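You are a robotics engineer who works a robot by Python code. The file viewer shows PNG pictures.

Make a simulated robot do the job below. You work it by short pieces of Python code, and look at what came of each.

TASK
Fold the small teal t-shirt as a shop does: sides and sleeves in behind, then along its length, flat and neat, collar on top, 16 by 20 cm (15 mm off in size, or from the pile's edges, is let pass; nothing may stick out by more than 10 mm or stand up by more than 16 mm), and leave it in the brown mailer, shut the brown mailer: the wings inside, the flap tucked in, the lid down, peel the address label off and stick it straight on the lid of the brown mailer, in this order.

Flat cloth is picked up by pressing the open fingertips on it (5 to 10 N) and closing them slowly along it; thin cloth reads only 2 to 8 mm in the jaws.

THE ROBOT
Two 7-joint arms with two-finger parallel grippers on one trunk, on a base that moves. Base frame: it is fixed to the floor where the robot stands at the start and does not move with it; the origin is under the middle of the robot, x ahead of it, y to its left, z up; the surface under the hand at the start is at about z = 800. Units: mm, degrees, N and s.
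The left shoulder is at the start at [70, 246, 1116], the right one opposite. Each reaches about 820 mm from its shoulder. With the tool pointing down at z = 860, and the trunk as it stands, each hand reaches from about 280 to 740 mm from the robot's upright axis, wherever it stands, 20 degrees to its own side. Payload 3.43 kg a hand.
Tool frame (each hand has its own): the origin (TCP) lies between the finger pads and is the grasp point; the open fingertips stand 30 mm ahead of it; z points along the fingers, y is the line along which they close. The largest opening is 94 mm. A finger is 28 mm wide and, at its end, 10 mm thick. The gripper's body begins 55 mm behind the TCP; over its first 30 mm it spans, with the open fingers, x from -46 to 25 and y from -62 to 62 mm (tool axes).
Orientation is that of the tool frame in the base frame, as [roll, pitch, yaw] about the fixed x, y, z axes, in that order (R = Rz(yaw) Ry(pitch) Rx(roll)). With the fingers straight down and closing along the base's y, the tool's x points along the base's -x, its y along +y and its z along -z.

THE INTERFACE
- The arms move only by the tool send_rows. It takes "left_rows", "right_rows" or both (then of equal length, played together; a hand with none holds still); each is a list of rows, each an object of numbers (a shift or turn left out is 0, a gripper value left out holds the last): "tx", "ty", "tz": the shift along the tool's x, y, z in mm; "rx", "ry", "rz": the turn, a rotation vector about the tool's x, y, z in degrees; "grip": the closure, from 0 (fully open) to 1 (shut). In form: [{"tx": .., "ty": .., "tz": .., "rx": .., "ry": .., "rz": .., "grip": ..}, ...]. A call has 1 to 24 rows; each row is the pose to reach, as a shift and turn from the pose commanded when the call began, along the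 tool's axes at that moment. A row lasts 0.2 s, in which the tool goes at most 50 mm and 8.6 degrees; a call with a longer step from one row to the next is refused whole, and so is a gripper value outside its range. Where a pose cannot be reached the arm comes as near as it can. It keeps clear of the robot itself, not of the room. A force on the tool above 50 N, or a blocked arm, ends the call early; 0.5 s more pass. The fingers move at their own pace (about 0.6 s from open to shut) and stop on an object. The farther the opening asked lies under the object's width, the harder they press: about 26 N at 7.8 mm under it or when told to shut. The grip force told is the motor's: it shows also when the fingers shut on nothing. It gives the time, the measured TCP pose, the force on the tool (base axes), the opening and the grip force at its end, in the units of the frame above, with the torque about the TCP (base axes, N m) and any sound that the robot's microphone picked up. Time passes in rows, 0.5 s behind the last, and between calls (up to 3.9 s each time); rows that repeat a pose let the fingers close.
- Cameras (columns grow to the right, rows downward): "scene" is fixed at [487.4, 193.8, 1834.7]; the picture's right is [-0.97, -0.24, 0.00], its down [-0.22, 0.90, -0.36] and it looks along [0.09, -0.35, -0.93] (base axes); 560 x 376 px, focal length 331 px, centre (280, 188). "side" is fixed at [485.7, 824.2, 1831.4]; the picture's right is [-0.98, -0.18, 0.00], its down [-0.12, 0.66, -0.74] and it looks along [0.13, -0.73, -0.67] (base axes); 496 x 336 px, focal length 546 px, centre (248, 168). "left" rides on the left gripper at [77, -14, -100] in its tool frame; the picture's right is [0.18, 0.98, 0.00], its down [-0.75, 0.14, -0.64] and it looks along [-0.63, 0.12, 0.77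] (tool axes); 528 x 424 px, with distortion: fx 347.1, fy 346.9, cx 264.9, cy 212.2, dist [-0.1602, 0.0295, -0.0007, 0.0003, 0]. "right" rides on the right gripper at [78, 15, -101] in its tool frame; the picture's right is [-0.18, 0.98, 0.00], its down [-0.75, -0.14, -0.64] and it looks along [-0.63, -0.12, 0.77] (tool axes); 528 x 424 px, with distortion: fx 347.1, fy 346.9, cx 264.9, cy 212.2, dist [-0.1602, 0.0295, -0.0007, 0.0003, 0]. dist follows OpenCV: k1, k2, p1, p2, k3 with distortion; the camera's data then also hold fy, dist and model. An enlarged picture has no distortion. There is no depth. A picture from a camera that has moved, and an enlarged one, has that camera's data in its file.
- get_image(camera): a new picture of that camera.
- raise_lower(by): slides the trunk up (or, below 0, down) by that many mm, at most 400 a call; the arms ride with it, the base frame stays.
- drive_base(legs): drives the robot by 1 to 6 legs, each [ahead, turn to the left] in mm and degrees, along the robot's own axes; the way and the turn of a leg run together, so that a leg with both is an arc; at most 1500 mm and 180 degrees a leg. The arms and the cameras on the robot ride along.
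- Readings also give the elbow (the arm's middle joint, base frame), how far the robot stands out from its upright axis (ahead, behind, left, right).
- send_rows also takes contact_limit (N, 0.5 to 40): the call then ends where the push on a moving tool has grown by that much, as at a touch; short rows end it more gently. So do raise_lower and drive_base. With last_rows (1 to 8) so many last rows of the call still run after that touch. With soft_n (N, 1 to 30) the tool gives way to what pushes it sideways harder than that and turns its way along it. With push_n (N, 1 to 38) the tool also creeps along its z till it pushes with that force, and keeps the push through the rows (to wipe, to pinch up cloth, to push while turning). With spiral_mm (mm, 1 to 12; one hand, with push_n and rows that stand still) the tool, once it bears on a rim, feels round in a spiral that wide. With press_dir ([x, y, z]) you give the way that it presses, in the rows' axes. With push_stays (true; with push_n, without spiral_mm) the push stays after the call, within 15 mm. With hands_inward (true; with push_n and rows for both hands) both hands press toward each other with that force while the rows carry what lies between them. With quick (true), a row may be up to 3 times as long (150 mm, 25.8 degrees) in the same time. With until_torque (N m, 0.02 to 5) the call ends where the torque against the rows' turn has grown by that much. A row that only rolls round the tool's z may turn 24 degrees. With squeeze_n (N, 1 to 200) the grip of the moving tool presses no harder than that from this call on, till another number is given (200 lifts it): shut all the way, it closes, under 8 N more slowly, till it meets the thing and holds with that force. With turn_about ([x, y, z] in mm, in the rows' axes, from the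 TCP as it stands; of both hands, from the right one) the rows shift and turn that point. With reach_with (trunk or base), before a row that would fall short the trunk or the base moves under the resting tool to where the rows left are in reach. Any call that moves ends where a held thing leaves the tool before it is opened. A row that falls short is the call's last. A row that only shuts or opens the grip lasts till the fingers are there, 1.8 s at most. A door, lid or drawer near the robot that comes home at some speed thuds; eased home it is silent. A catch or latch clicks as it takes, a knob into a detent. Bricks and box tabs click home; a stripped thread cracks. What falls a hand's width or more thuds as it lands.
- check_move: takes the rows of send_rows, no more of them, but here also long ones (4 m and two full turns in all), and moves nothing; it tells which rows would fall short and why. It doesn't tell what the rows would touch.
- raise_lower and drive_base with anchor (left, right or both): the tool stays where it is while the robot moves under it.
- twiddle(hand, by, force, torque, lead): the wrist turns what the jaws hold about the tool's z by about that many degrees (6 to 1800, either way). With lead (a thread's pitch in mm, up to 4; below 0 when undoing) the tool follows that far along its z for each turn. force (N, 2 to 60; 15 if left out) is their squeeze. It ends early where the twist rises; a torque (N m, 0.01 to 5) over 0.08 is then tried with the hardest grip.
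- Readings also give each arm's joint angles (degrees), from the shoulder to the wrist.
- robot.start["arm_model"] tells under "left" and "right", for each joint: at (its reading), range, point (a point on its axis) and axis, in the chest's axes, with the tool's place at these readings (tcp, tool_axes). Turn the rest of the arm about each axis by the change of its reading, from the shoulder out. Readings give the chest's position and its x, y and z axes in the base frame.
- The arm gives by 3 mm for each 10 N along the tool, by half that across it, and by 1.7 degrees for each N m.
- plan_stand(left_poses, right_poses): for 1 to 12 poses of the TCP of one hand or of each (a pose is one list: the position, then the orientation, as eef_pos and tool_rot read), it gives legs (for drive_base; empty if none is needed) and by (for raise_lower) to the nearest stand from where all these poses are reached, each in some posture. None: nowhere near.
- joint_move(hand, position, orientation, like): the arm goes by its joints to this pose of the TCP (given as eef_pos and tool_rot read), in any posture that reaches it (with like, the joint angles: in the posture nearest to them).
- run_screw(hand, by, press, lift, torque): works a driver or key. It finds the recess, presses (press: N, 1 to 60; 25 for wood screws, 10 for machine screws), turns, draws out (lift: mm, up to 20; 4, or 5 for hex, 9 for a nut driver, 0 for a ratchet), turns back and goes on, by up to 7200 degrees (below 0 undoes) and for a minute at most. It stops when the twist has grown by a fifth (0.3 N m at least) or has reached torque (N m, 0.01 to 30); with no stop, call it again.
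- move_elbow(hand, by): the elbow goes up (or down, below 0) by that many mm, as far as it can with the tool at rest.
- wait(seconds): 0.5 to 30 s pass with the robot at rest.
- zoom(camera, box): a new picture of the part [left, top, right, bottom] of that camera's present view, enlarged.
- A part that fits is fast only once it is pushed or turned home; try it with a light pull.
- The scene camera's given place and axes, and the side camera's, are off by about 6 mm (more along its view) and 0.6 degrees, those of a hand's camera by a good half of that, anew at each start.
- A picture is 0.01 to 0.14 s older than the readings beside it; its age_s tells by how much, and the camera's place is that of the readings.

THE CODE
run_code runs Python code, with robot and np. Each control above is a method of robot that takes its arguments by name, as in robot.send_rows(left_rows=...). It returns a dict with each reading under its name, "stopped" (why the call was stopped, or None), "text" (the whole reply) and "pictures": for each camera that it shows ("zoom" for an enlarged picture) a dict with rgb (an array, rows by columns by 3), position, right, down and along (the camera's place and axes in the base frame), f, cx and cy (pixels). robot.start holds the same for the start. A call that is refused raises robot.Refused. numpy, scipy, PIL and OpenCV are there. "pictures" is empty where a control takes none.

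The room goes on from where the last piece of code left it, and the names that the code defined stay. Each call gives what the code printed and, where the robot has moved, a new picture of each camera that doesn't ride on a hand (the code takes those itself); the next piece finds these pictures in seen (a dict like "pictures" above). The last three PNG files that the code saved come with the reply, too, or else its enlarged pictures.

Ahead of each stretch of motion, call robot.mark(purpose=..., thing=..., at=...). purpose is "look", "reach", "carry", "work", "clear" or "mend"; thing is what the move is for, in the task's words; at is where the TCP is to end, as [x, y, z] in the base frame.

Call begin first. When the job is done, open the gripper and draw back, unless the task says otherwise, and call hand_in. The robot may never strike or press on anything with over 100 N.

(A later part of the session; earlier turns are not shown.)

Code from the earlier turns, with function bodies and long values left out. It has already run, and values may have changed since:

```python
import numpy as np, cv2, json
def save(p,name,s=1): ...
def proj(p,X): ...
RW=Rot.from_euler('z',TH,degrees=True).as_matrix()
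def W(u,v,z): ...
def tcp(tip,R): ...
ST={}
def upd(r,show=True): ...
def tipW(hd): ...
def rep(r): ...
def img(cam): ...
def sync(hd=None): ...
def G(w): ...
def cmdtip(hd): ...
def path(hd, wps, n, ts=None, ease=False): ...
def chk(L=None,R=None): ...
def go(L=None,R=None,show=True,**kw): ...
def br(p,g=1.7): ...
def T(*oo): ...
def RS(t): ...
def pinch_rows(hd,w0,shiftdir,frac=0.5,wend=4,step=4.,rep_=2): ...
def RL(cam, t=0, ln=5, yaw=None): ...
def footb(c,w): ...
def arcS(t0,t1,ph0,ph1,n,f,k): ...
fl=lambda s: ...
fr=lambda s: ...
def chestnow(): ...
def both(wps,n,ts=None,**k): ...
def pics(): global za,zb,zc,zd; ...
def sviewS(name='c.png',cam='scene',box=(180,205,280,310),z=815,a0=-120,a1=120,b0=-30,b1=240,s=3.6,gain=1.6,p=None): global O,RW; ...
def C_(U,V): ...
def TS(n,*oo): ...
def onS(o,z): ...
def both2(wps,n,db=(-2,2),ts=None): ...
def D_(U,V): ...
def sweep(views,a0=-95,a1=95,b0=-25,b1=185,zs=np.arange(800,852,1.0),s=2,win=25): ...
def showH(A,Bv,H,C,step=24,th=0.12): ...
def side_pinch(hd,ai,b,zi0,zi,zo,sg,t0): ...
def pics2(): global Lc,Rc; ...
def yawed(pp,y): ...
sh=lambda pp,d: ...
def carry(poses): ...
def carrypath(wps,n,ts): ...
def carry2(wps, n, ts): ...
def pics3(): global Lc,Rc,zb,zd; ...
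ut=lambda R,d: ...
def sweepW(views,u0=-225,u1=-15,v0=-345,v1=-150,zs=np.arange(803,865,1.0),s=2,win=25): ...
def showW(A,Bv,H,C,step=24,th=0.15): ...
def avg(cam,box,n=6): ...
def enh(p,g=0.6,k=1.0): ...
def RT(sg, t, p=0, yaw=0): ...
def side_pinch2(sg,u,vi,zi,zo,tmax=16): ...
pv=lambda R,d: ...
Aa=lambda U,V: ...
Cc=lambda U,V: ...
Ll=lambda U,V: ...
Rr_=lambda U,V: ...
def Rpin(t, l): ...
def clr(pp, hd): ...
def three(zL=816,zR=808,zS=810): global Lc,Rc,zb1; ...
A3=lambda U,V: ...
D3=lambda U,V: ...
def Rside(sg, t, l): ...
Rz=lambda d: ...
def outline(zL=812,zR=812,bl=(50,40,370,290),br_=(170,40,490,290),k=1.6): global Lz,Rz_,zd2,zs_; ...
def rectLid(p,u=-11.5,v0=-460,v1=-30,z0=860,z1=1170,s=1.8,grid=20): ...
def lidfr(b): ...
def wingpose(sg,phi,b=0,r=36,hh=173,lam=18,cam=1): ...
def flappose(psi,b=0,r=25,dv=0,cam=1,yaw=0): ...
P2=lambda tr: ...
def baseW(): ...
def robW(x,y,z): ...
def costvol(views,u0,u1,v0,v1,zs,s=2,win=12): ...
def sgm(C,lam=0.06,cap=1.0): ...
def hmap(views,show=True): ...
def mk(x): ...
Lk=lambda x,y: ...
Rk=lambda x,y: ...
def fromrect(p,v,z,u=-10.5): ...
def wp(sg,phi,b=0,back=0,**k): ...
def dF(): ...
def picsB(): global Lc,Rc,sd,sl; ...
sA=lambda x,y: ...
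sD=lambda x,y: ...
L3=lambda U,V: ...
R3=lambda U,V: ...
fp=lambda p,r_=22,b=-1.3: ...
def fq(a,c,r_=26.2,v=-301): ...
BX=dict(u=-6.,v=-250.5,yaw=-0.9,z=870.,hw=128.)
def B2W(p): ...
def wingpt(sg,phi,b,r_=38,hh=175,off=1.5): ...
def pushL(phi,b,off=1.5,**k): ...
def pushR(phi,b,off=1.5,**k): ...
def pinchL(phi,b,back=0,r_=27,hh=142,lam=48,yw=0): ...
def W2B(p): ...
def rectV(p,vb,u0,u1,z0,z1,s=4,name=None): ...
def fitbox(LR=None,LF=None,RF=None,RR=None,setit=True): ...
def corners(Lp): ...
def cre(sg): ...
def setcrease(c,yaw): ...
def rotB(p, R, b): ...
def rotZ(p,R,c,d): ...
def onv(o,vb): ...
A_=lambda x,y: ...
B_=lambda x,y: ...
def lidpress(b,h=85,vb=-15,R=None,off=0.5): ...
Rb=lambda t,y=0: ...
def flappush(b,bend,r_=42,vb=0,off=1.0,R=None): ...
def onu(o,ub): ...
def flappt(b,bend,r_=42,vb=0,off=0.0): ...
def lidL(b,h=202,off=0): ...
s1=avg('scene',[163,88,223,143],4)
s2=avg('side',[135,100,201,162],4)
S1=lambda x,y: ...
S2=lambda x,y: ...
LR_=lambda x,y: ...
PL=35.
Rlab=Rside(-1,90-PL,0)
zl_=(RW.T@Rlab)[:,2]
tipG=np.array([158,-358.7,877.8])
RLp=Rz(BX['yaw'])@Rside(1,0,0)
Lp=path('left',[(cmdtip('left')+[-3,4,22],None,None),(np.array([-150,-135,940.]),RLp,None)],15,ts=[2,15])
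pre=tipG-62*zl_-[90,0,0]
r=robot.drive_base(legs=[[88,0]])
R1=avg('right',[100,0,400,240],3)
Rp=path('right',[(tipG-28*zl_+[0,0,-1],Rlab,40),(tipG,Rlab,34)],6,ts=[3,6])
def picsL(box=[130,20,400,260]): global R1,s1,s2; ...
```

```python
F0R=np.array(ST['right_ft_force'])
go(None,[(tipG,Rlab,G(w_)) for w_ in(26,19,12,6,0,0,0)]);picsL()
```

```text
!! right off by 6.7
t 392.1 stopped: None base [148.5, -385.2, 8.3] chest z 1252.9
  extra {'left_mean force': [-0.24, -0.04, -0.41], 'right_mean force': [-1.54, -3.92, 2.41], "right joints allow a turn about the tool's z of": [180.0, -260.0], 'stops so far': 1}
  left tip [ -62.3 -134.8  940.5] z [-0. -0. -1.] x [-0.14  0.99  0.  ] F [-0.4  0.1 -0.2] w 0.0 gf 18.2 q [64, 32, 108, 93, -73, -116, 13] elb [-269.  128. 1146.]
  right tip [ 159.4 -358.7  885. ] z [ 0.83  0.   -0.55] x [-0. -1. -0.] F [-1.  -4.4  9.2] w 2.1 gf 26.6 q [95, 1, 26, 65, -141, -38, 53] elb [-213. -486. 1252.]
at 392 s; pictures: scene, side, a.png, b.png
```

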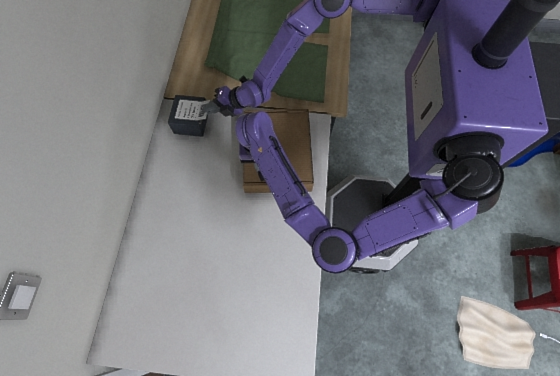

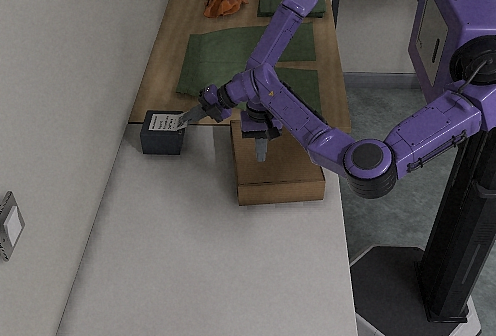

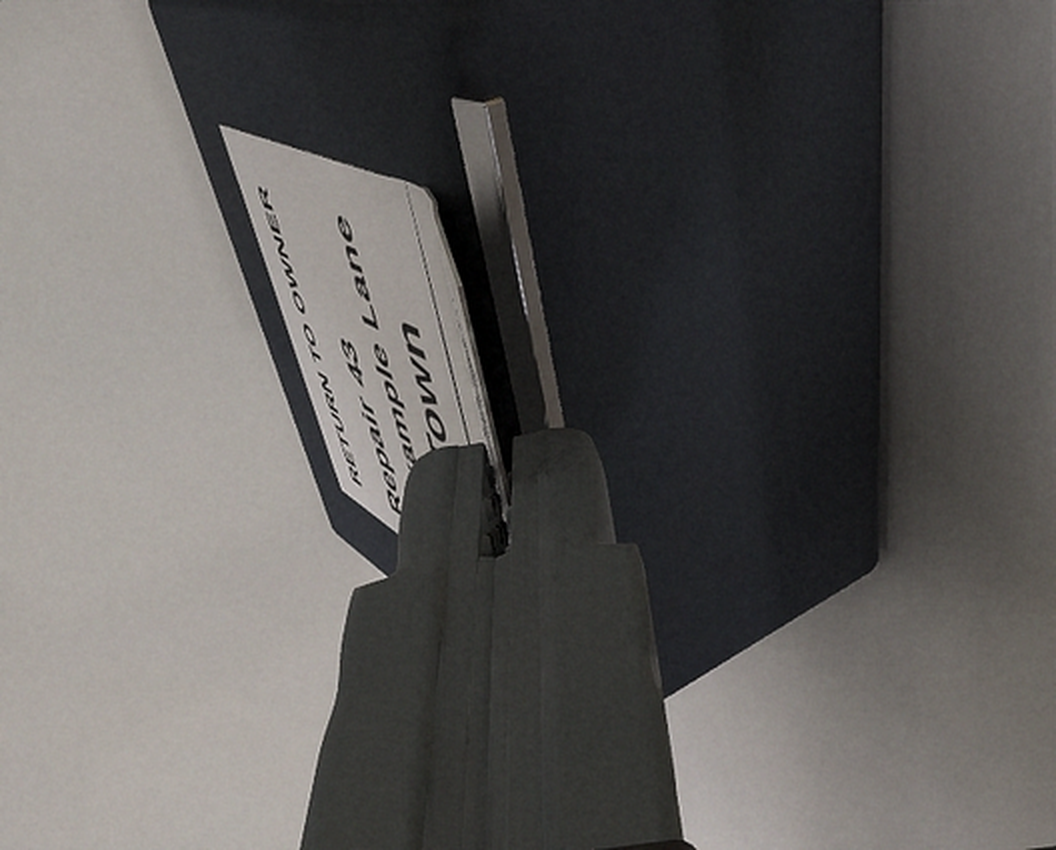

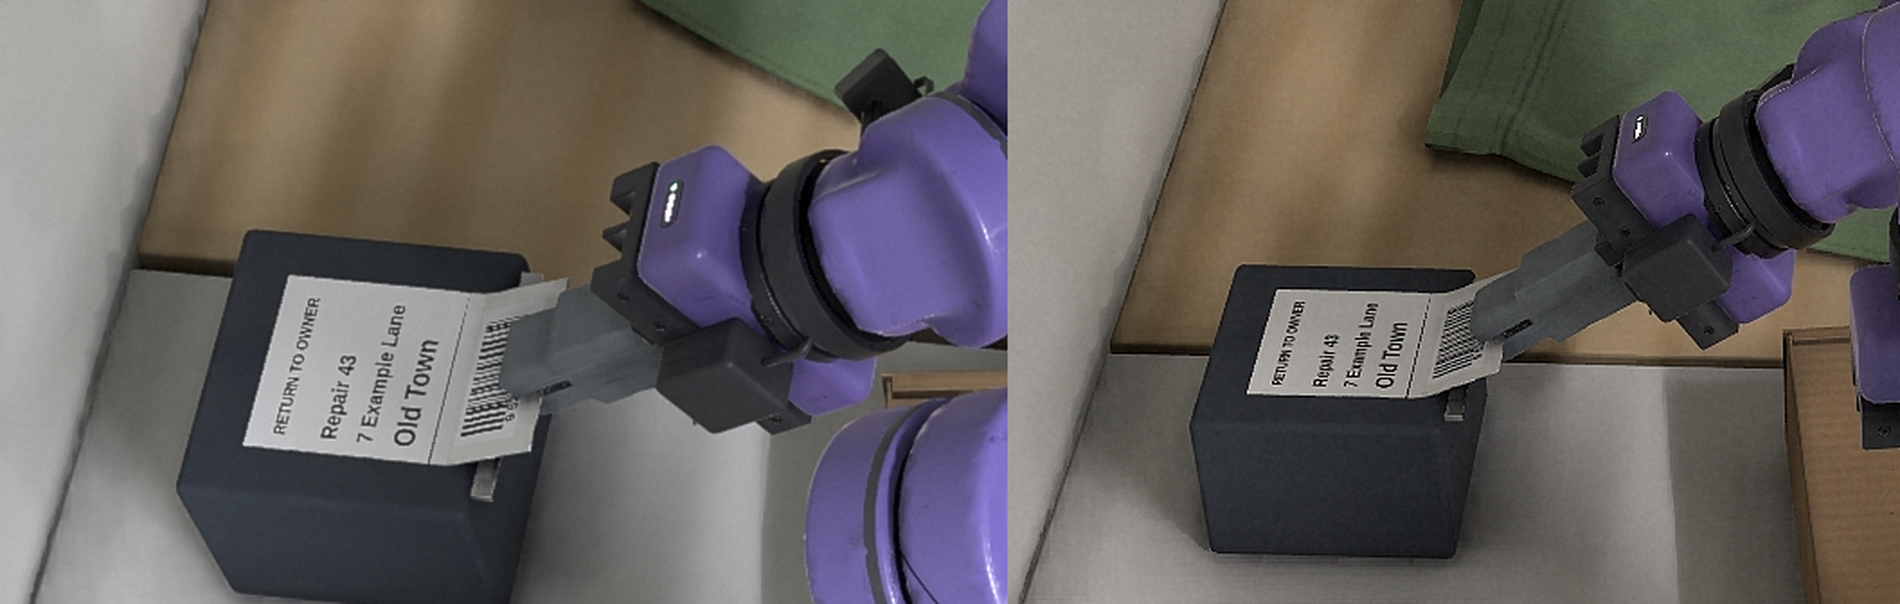

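```python
s1=avg('scene',[170,88,225,135],4);s2=avg('side',[143,100,203,150],4)
save(br(s1,1.2),'a.png',2.4);save(br(s2,1.2),'b.png',2.4)
r=robot.get_image(camera='right');print({k:r[k] for k in r if k.startswith('right_')})
```

```text
{}
at 392 s; pictures: a.png, b.png
```

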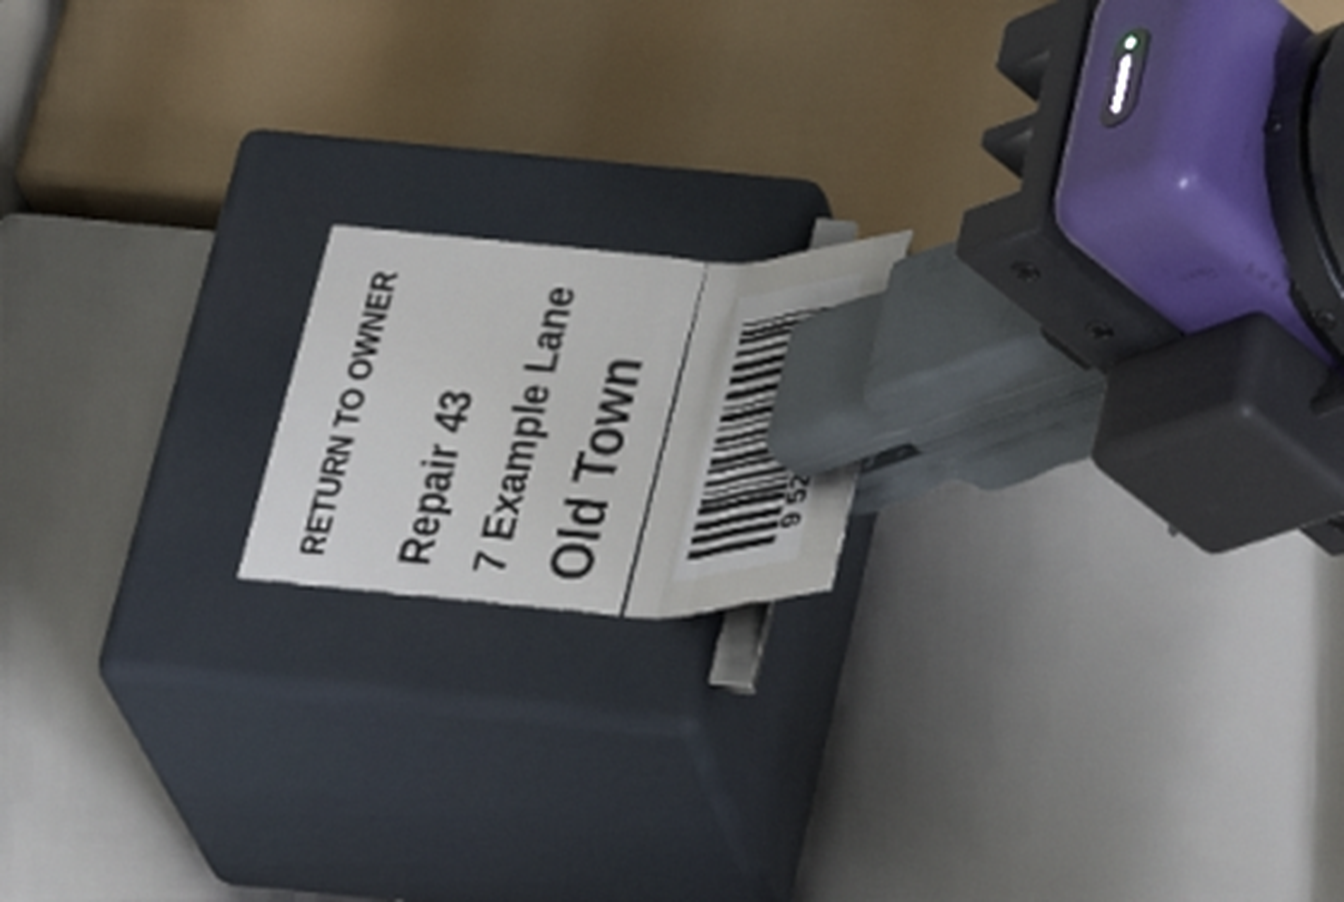

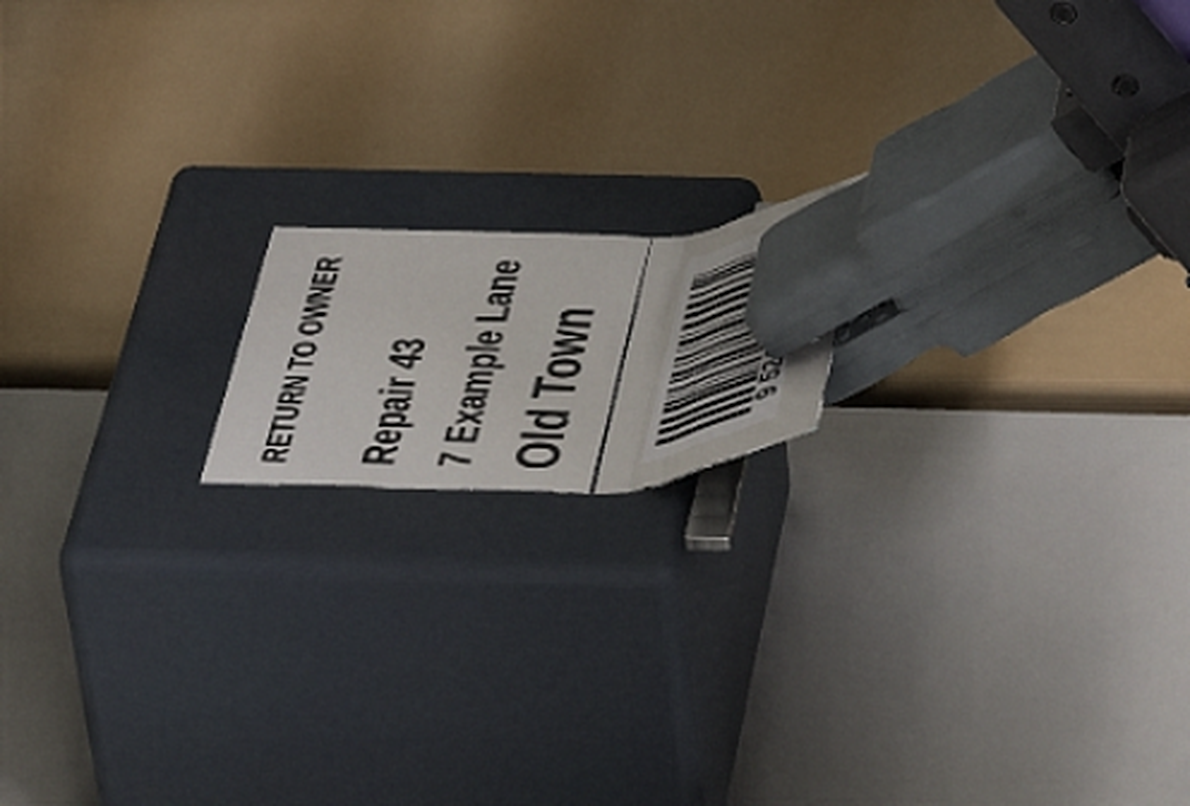

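```python
for nm,a_,b_ in [('far R',(331,226),(273,226)),('far L',(237,577),(201,483)),('near L',(831,590),(818,428)),('seam L',(622,616),(592,493)),('seam R',(707,263),(652,238))]:
    print(nm,end=' ');T(S1(*a_),S2(*b_))
robot.mark(purpose="work",thing="address label",at=[float(x) for x in tcp(W(175,-358.7,940),Rlab)])
Rp=[(np.array(p),Rlab,1.0) for p in[(158.5,-358.7,883),(159,-358.7,888),(160,-358.7,893),(161.5,-358.7,899),(163,-358.7,905)]]
go(None,Rp,contact_limit=18);picsL()
```

```text
far R [ 257.6 -396.3  876.7] [0.1, 0.1]
far L [ 258.  -321.4  875.8] [0.0, 0.0]
near L [ 147.5 -320.4  891.7] [0.0, 0.0]
seam L [ 188.7 -321.1  875.6] [0.1, 0.1]
seam R [ 188.4 -396.7  875.7] [0.0, 0.0]
t 393.7 stopped: None base [148.4, -385.2, 8.3] chest z 1252.8
  extra {"right joints allow a turn about the tool's z of": [190.0, -90.0], 'stops so far': 1}
  left tip [ -60.6 -135.   939.9] z [-0. -0. -1.] x [-0.14  0.99  0.  ] F [ 0.3 -0.1 -0.9] w 0.0 gf 18.3 q [64, 32, 108, 93, -73, -116, 13] elb [-269.  128. 1146.]
  right tip [ 163.  -358.5  904.6] z [ 0.82  0.   -0.58] x [-0. -1. -0.] F [-1.9 -3.7 -0.6] w 0.3 gf 25.1 q [99, 1, 25, 68, -136, -36, 49] elb [-214. -485. 1273.]
at 394 s; pictures: scene, side, a.png, b.png
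```

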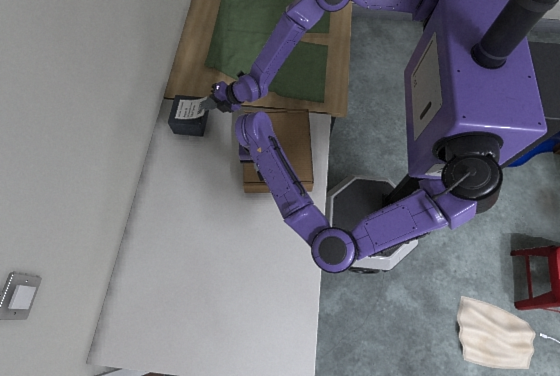

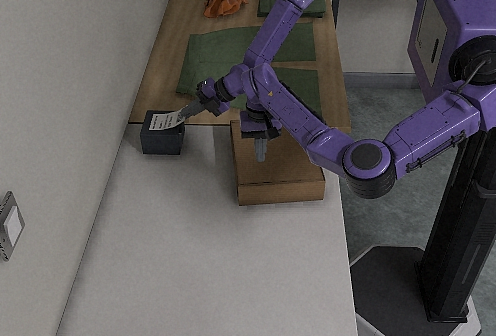

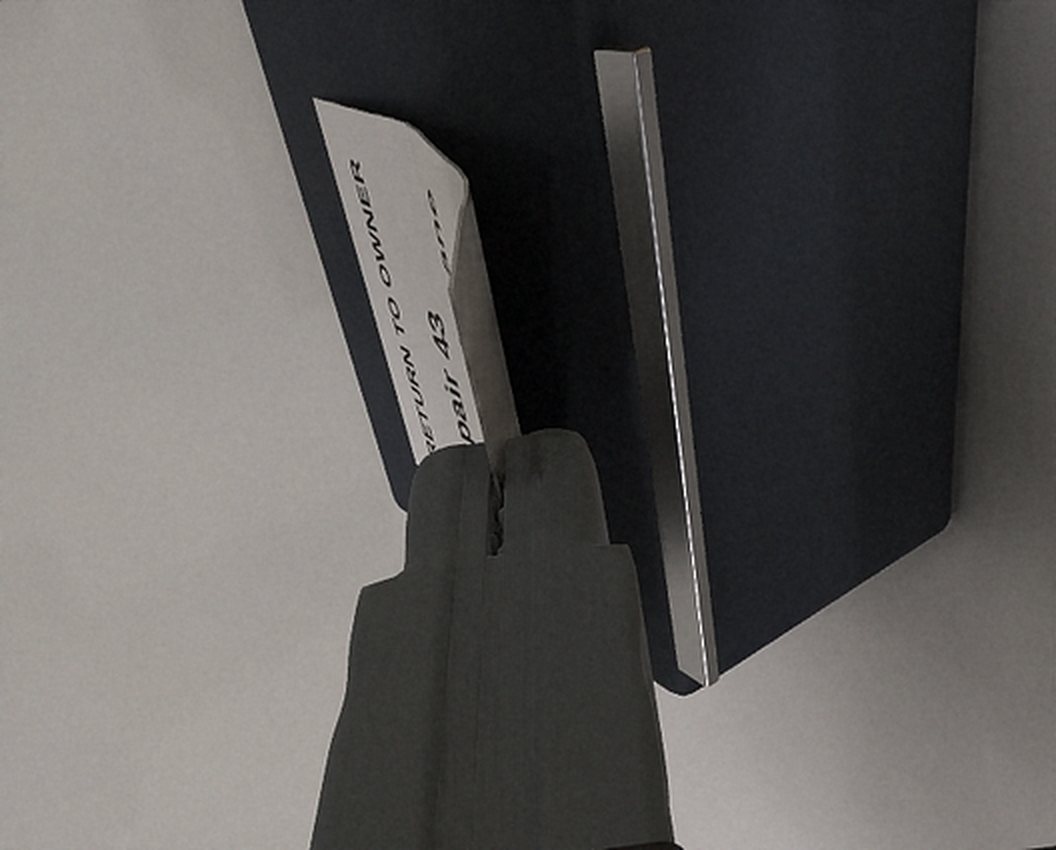

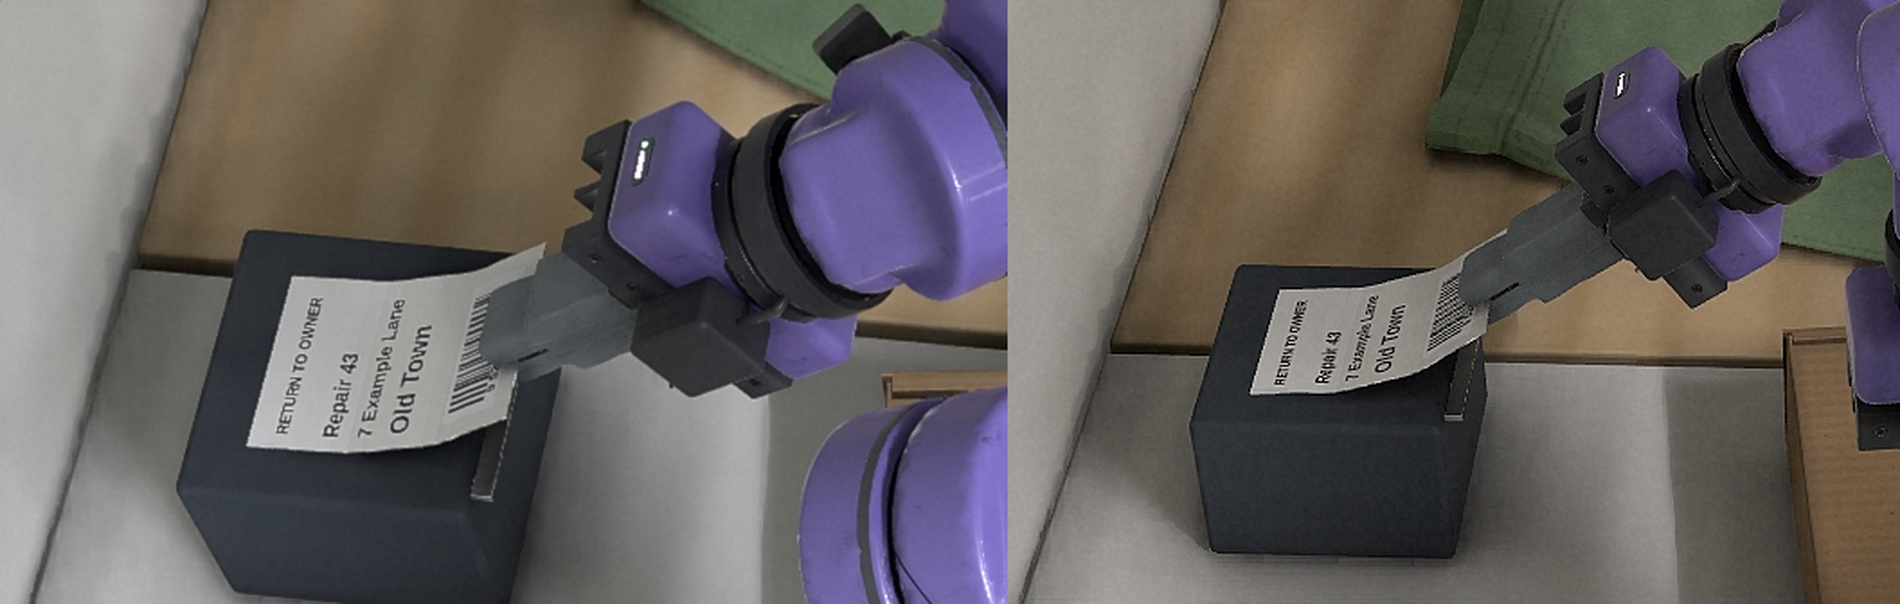

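```python
Rp=path('right',[(np.array([170,-358.7,930.]),Rlab,0),(np.array([176,-358.7,972.]),Rlab,0)],7,ts=[3,7])
go(None,Rp,contact_limit=8);picsL([100,0,430,300])
```

```text
t 396.9 stopped: None base [148.5, -385.2, 8.3] chest z 1252.8
  extra {"right joints allow a turn about the tool's z of": [200.0, -90.0], 'stops so far': 1}
  left tip [ -60.9 -134.8  939.9] z [-0. -0. -1.] x [-0.14  0.99  0.  ] F [ 0.2  0.1 -0.9] w 0.0 gf 18.5 q [64, 32, 108, 93, -73, -116, 13] elb [-269.  128. 1146.]
  right tip [ 175.5 -358.6  972. ] z [ 0.82  0.   -0.58] x [-0. -1. -0.] F [-1.5 -3.5 -0.5] w 0.3 gf 24.7 q [109, 0, 24, 72, -127, -32, 42] elb [-222. -483. 1323.]
at 397 s; pictures: scene, side, a.png, b.png
```

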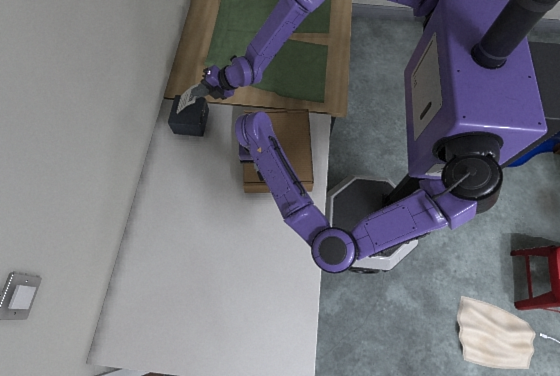

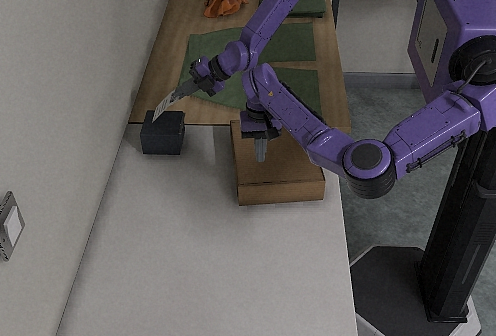

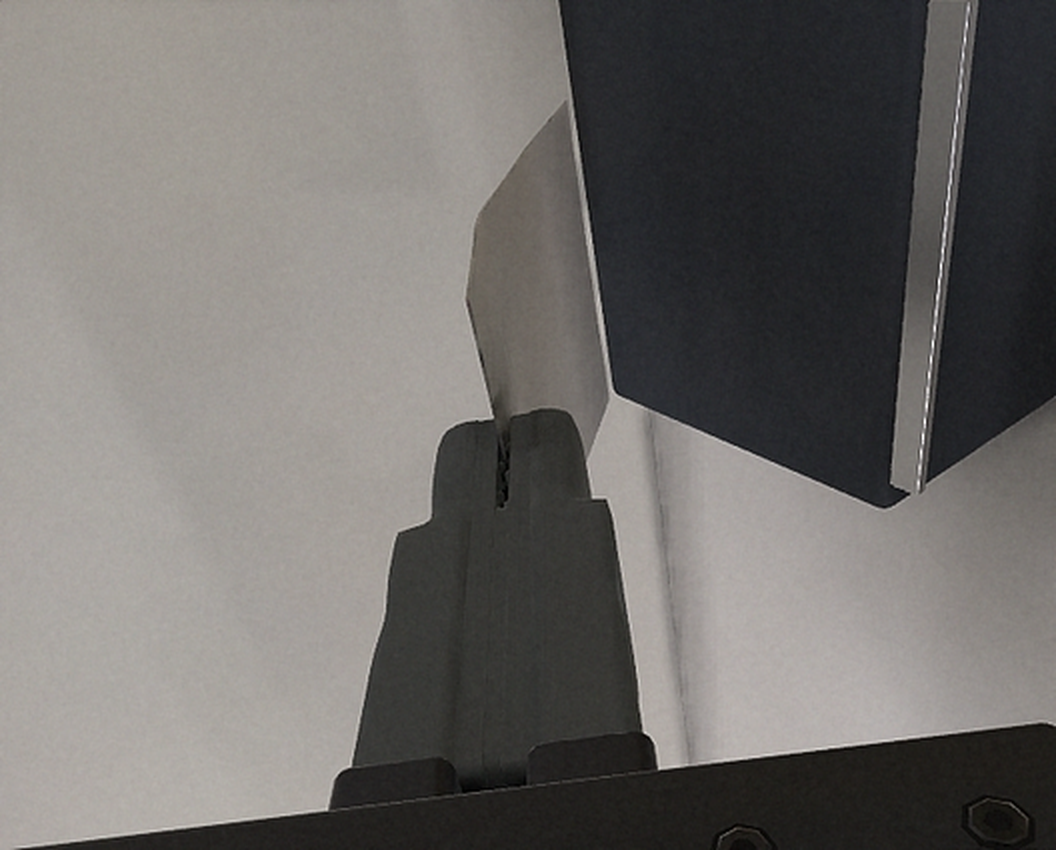

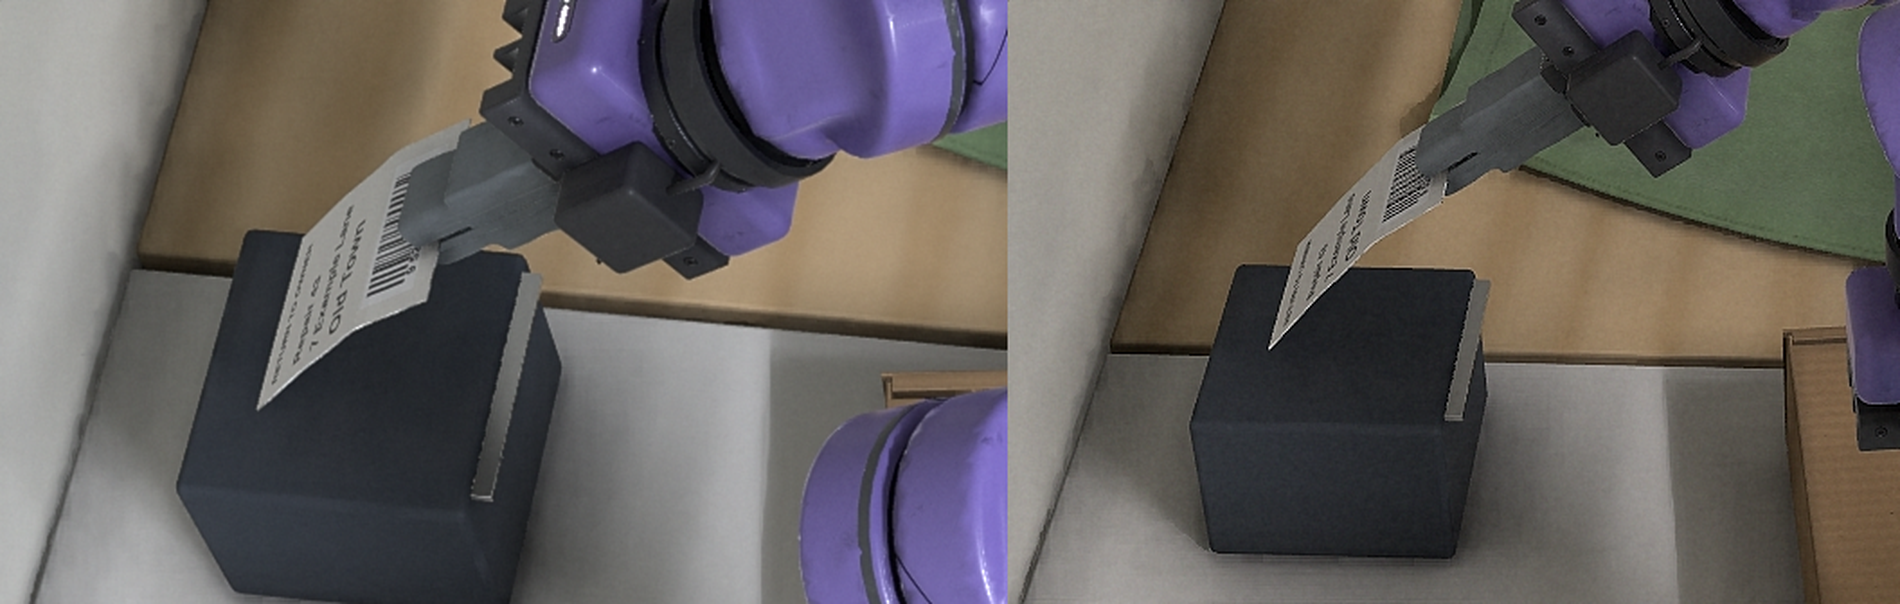

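```python
s1=avg('scene',[172,80,212,118],4);s2=avg('side',[146,84,190,128],4)
save(br(s1,1.2),'a.png',2.4);save(br(s2,1.2),'b.png',2.4)
```

```text
at 397 s; pictures: a.png, b.png
```

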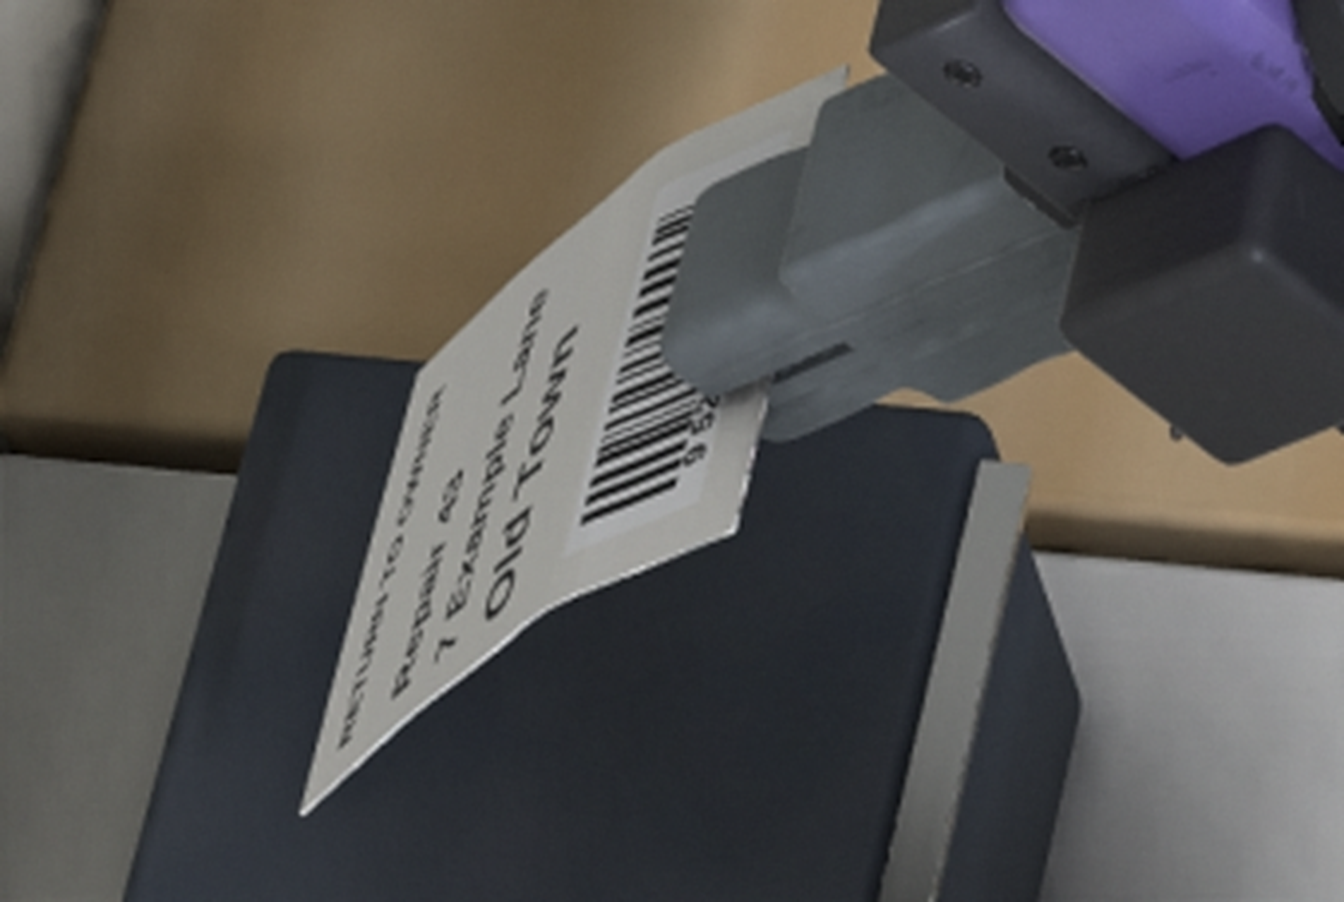

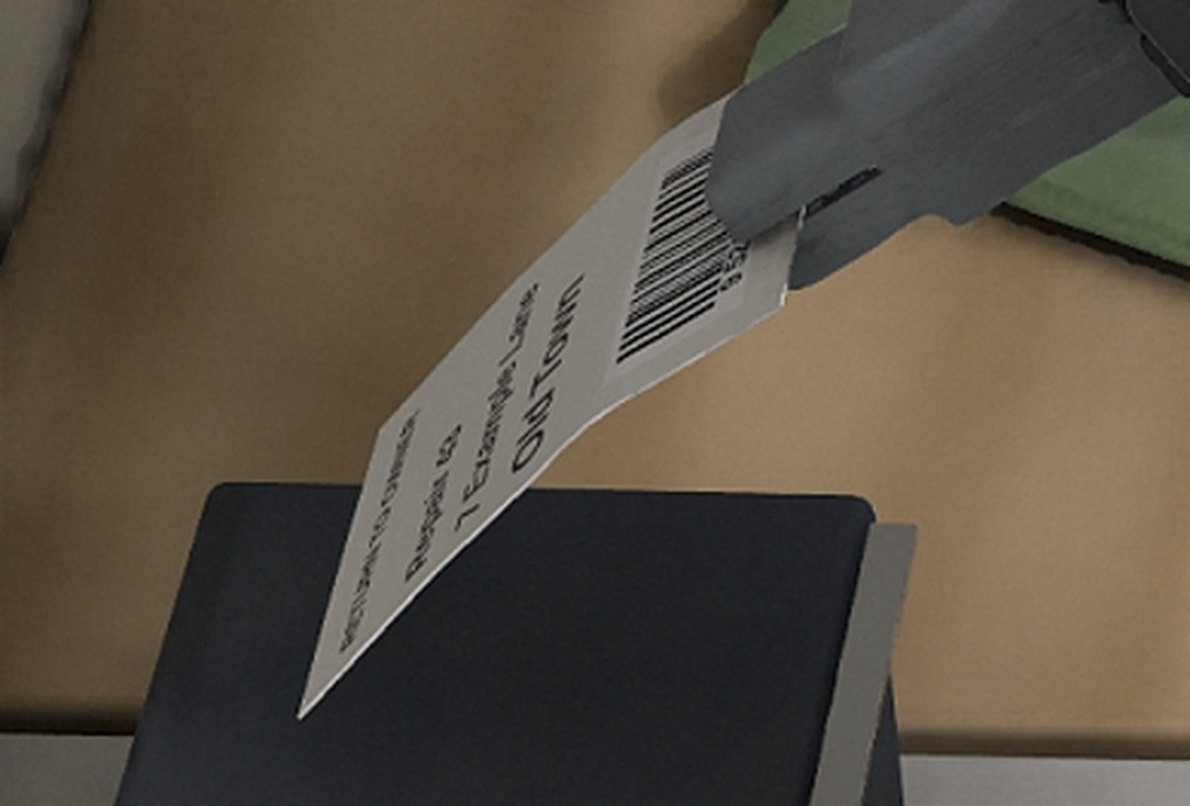

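```python
LabPts={}
for nm,a_,b_ in [('far R',(417,378),(380,431)),('far L',(300,813),(299,717)),('near L',(735,531),(782,304)),('joint L',(548,607),(592,420)),('joint R',(660,151),(665,136))]:
    print(nm,end=' ');LabPts[nm]=T(S1(*a_),S2(*b_))-tipW('right')
print({k:v.round(1).tolist() for k,v in LabPts.items()})
sl=avg('scene',[235,100,325,200],3);sd=avg('side',[220,110,335,212],3)
save(br(sl,1.5),'a.png',2.4);save(br(sd,1.5),'b.png',2.4);Lc=img('left');save(br(Lc,1.4),'c.png',2)
```

```text
far R [ 245.2 -395.5  901. ] [0.0, 0.0]
far L [ 245.7 -321.5  900.3] [0.0, 0.0]
near L [ 164.2 -320.1  979.8] [0.0, 0.0]
joint L [ 194.7 -320.4  958. ] [0.1, 0.1]
joint R [ 194.5 -394.4  959.1] [0.4, 0.4]
{'far R': [69.7, -36.9, -71.0], 'far L': [70.2, 37.1, -71.7], 'near L': [-11.2, 38.6, 7.8], 'joint L': [19.2, 38.3, -14.0], 'joint R': [19.0, -35.8, -12.9]}
at 397 s; pictures: a.png, b.png, c.png
```

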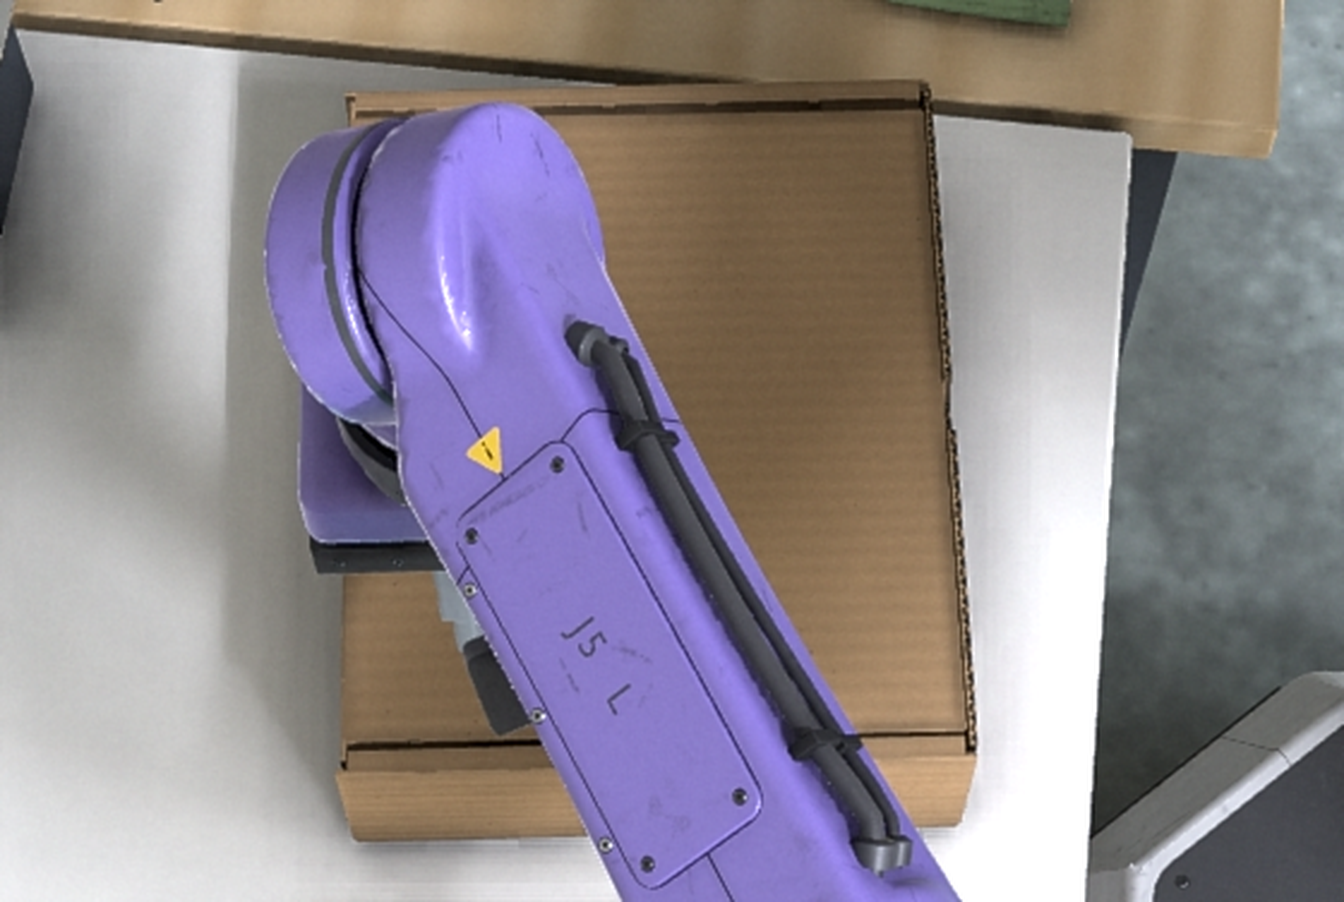

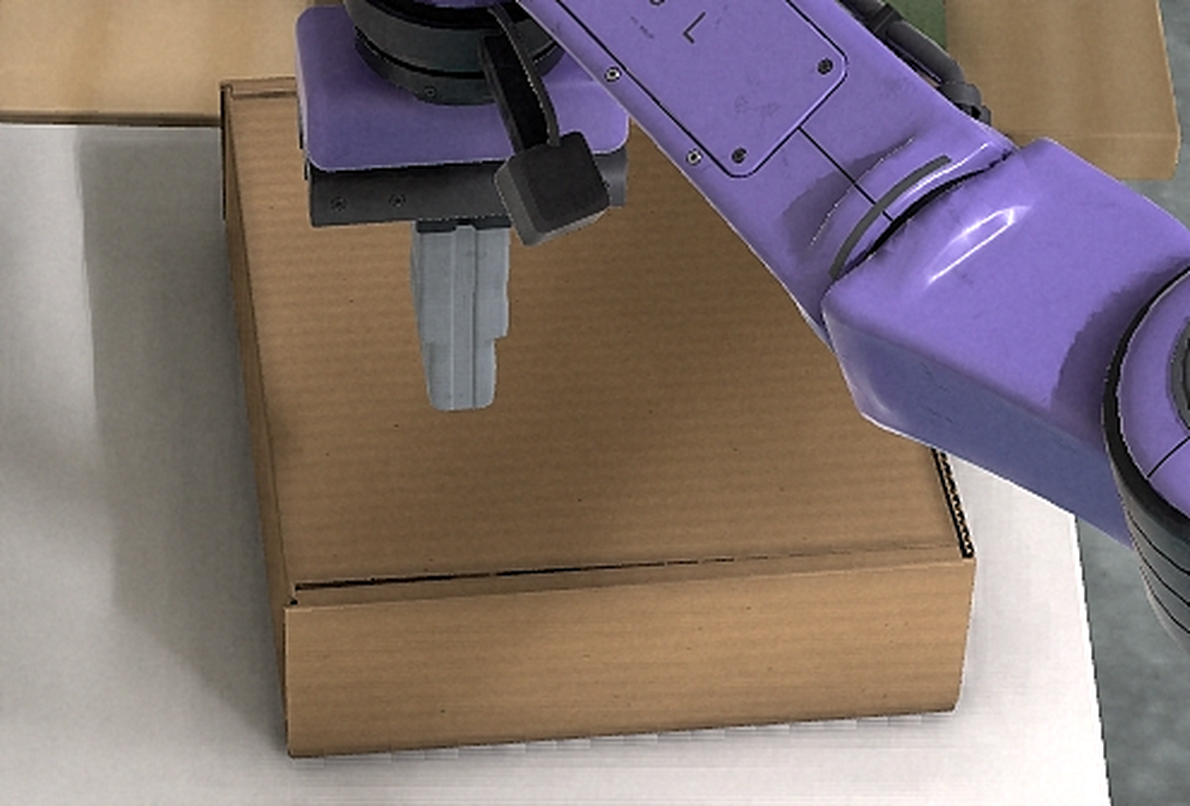

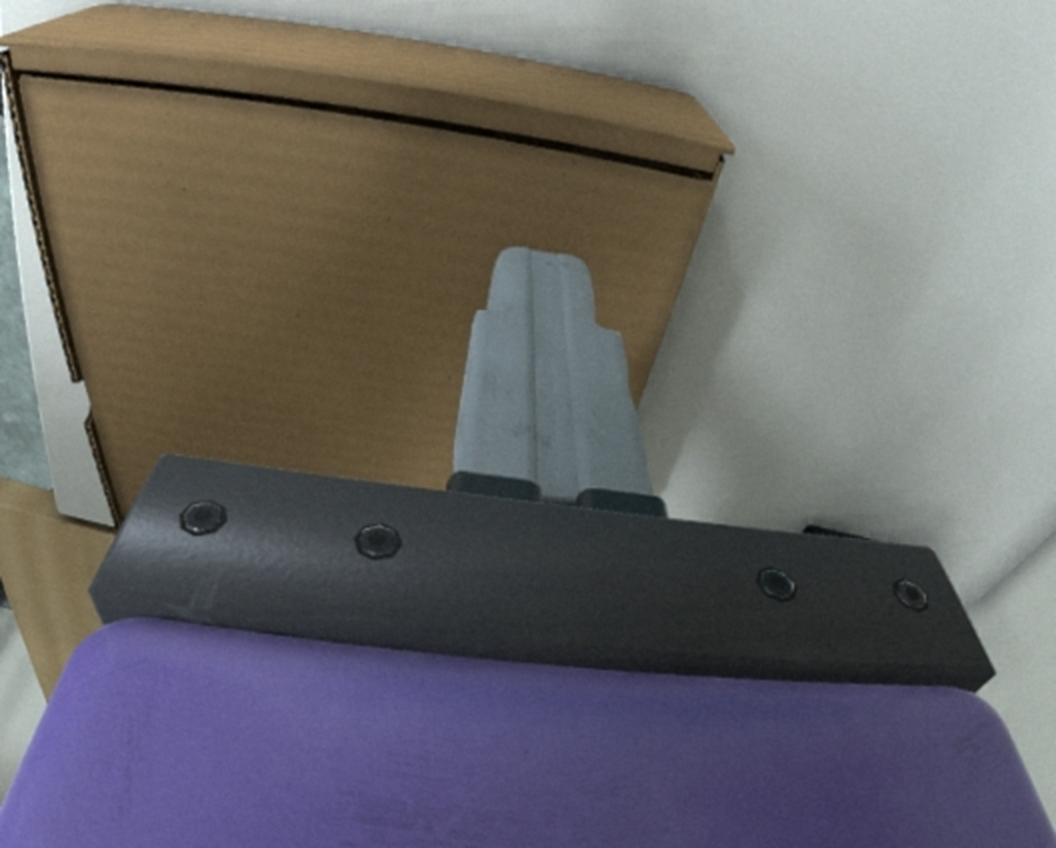

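```python
SL=lambda x,y:(sl,x/2.4,y/2.4);SD=lambda x,y:(sd,x/2.4,y/2.4);LC=lambda x,y:(Lc,x/2,y/2)
fitbox(LR=[SL(336,773),SD(286,609),LC(734,152)],LF=[SL(976,756),SD(974,560)],RR=[SL(346,95),SD(221,84)],RF=[SL(930,83)])
UF=-40.
Rpl=Rz(BX['yaw']+0.3)@Rlab
pp=B2W([UF-70,-0.5,871+71.5+9])
Rp=path('right',[(np.array([20,-322,972.]),Rz(5)@Rlab,0),(pp,Rpl,0)],13,ts=[7,13],ease=True)
print([t.round(0).tolist() for t,_,_ in Rp])
robot.mark(purpose="carry",thing="address label",at=[float(x) for x in tcp(W(*B2W([UF-95.3,0,885])),Rpl)])
def picsM():
    global R1,s1,s2,Lc
    R1=img('right');Lc=img('left');save(np.hstack([br(Lc,1.3),br(R1,1.3)]),'b.png',1.6)
    s1=avg('scene',[240,110,320,185],2);s2=avg('side',[225,115,325,195],2)
    save(np.hstack([br(s1,1.4)[:336],br(s2,1.4)[:336]]),'a.png',1.8)
if chk(None,Rp):
    go(None,Rp);picsM()
```

```text
box [   8.8 -241.3] 7.8 res [[-0.2, -0.5], [-0.1, -1.4], [1.0, 0.4], [-0.2, -0.1], [-0.4, -0.8], [0.3, 1.1], [-0.2, 1.3], [-0.2, 0.0]]
[[162.0, -357.0, 972.0], [144.0, -355.0, 972.0], [122.0, -351.0, 972.0], [98.0, -345.0, 972.0], [72.0, -338.0, 972.0], [44.0, -330.0, 972.0], [17.0, -321.0, 972.0], [-9.0, -310.0, 970.0], [-34.0, -299.0, 967.0], [-55.0, -286.0, 963.0], [-74.0, -275.0, 958.0], [-89.0, -265.0, 954.0], [-100.0, -257.0, 952.0]]
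every row is in reach
t 400.1 stopped: None base [148.5, -385.2, 8.3] chest z 1252.9
  extra {"right joints allow a turn about the tool's z of": [160.0, -60.0], 'stops so far': 1}
  left tip [ -60.8 -135.1  939.9] z [-0. -0. -1.] x [-0.14  0.99  0.  ] F [ 0.3 -0.1 -1. ] w 0.0 gf 18.5 q [64, 32, 108, 93, -73, -116, 13] elb [-269.  128. 1146.]
  right tip [-100.  -256.7  951.6] z [ 0.81  0.12 -0.57] x [ 0.14 -0.99  0.  ] F [-1.8 -3.8  0. ] w 0.3 gf 25.2 q [115, -2, 39, 122, -126, -82, 78] elb [-233. -464. 1356.]
at 400 s; pictures: scene, side, b.png, a.png
```

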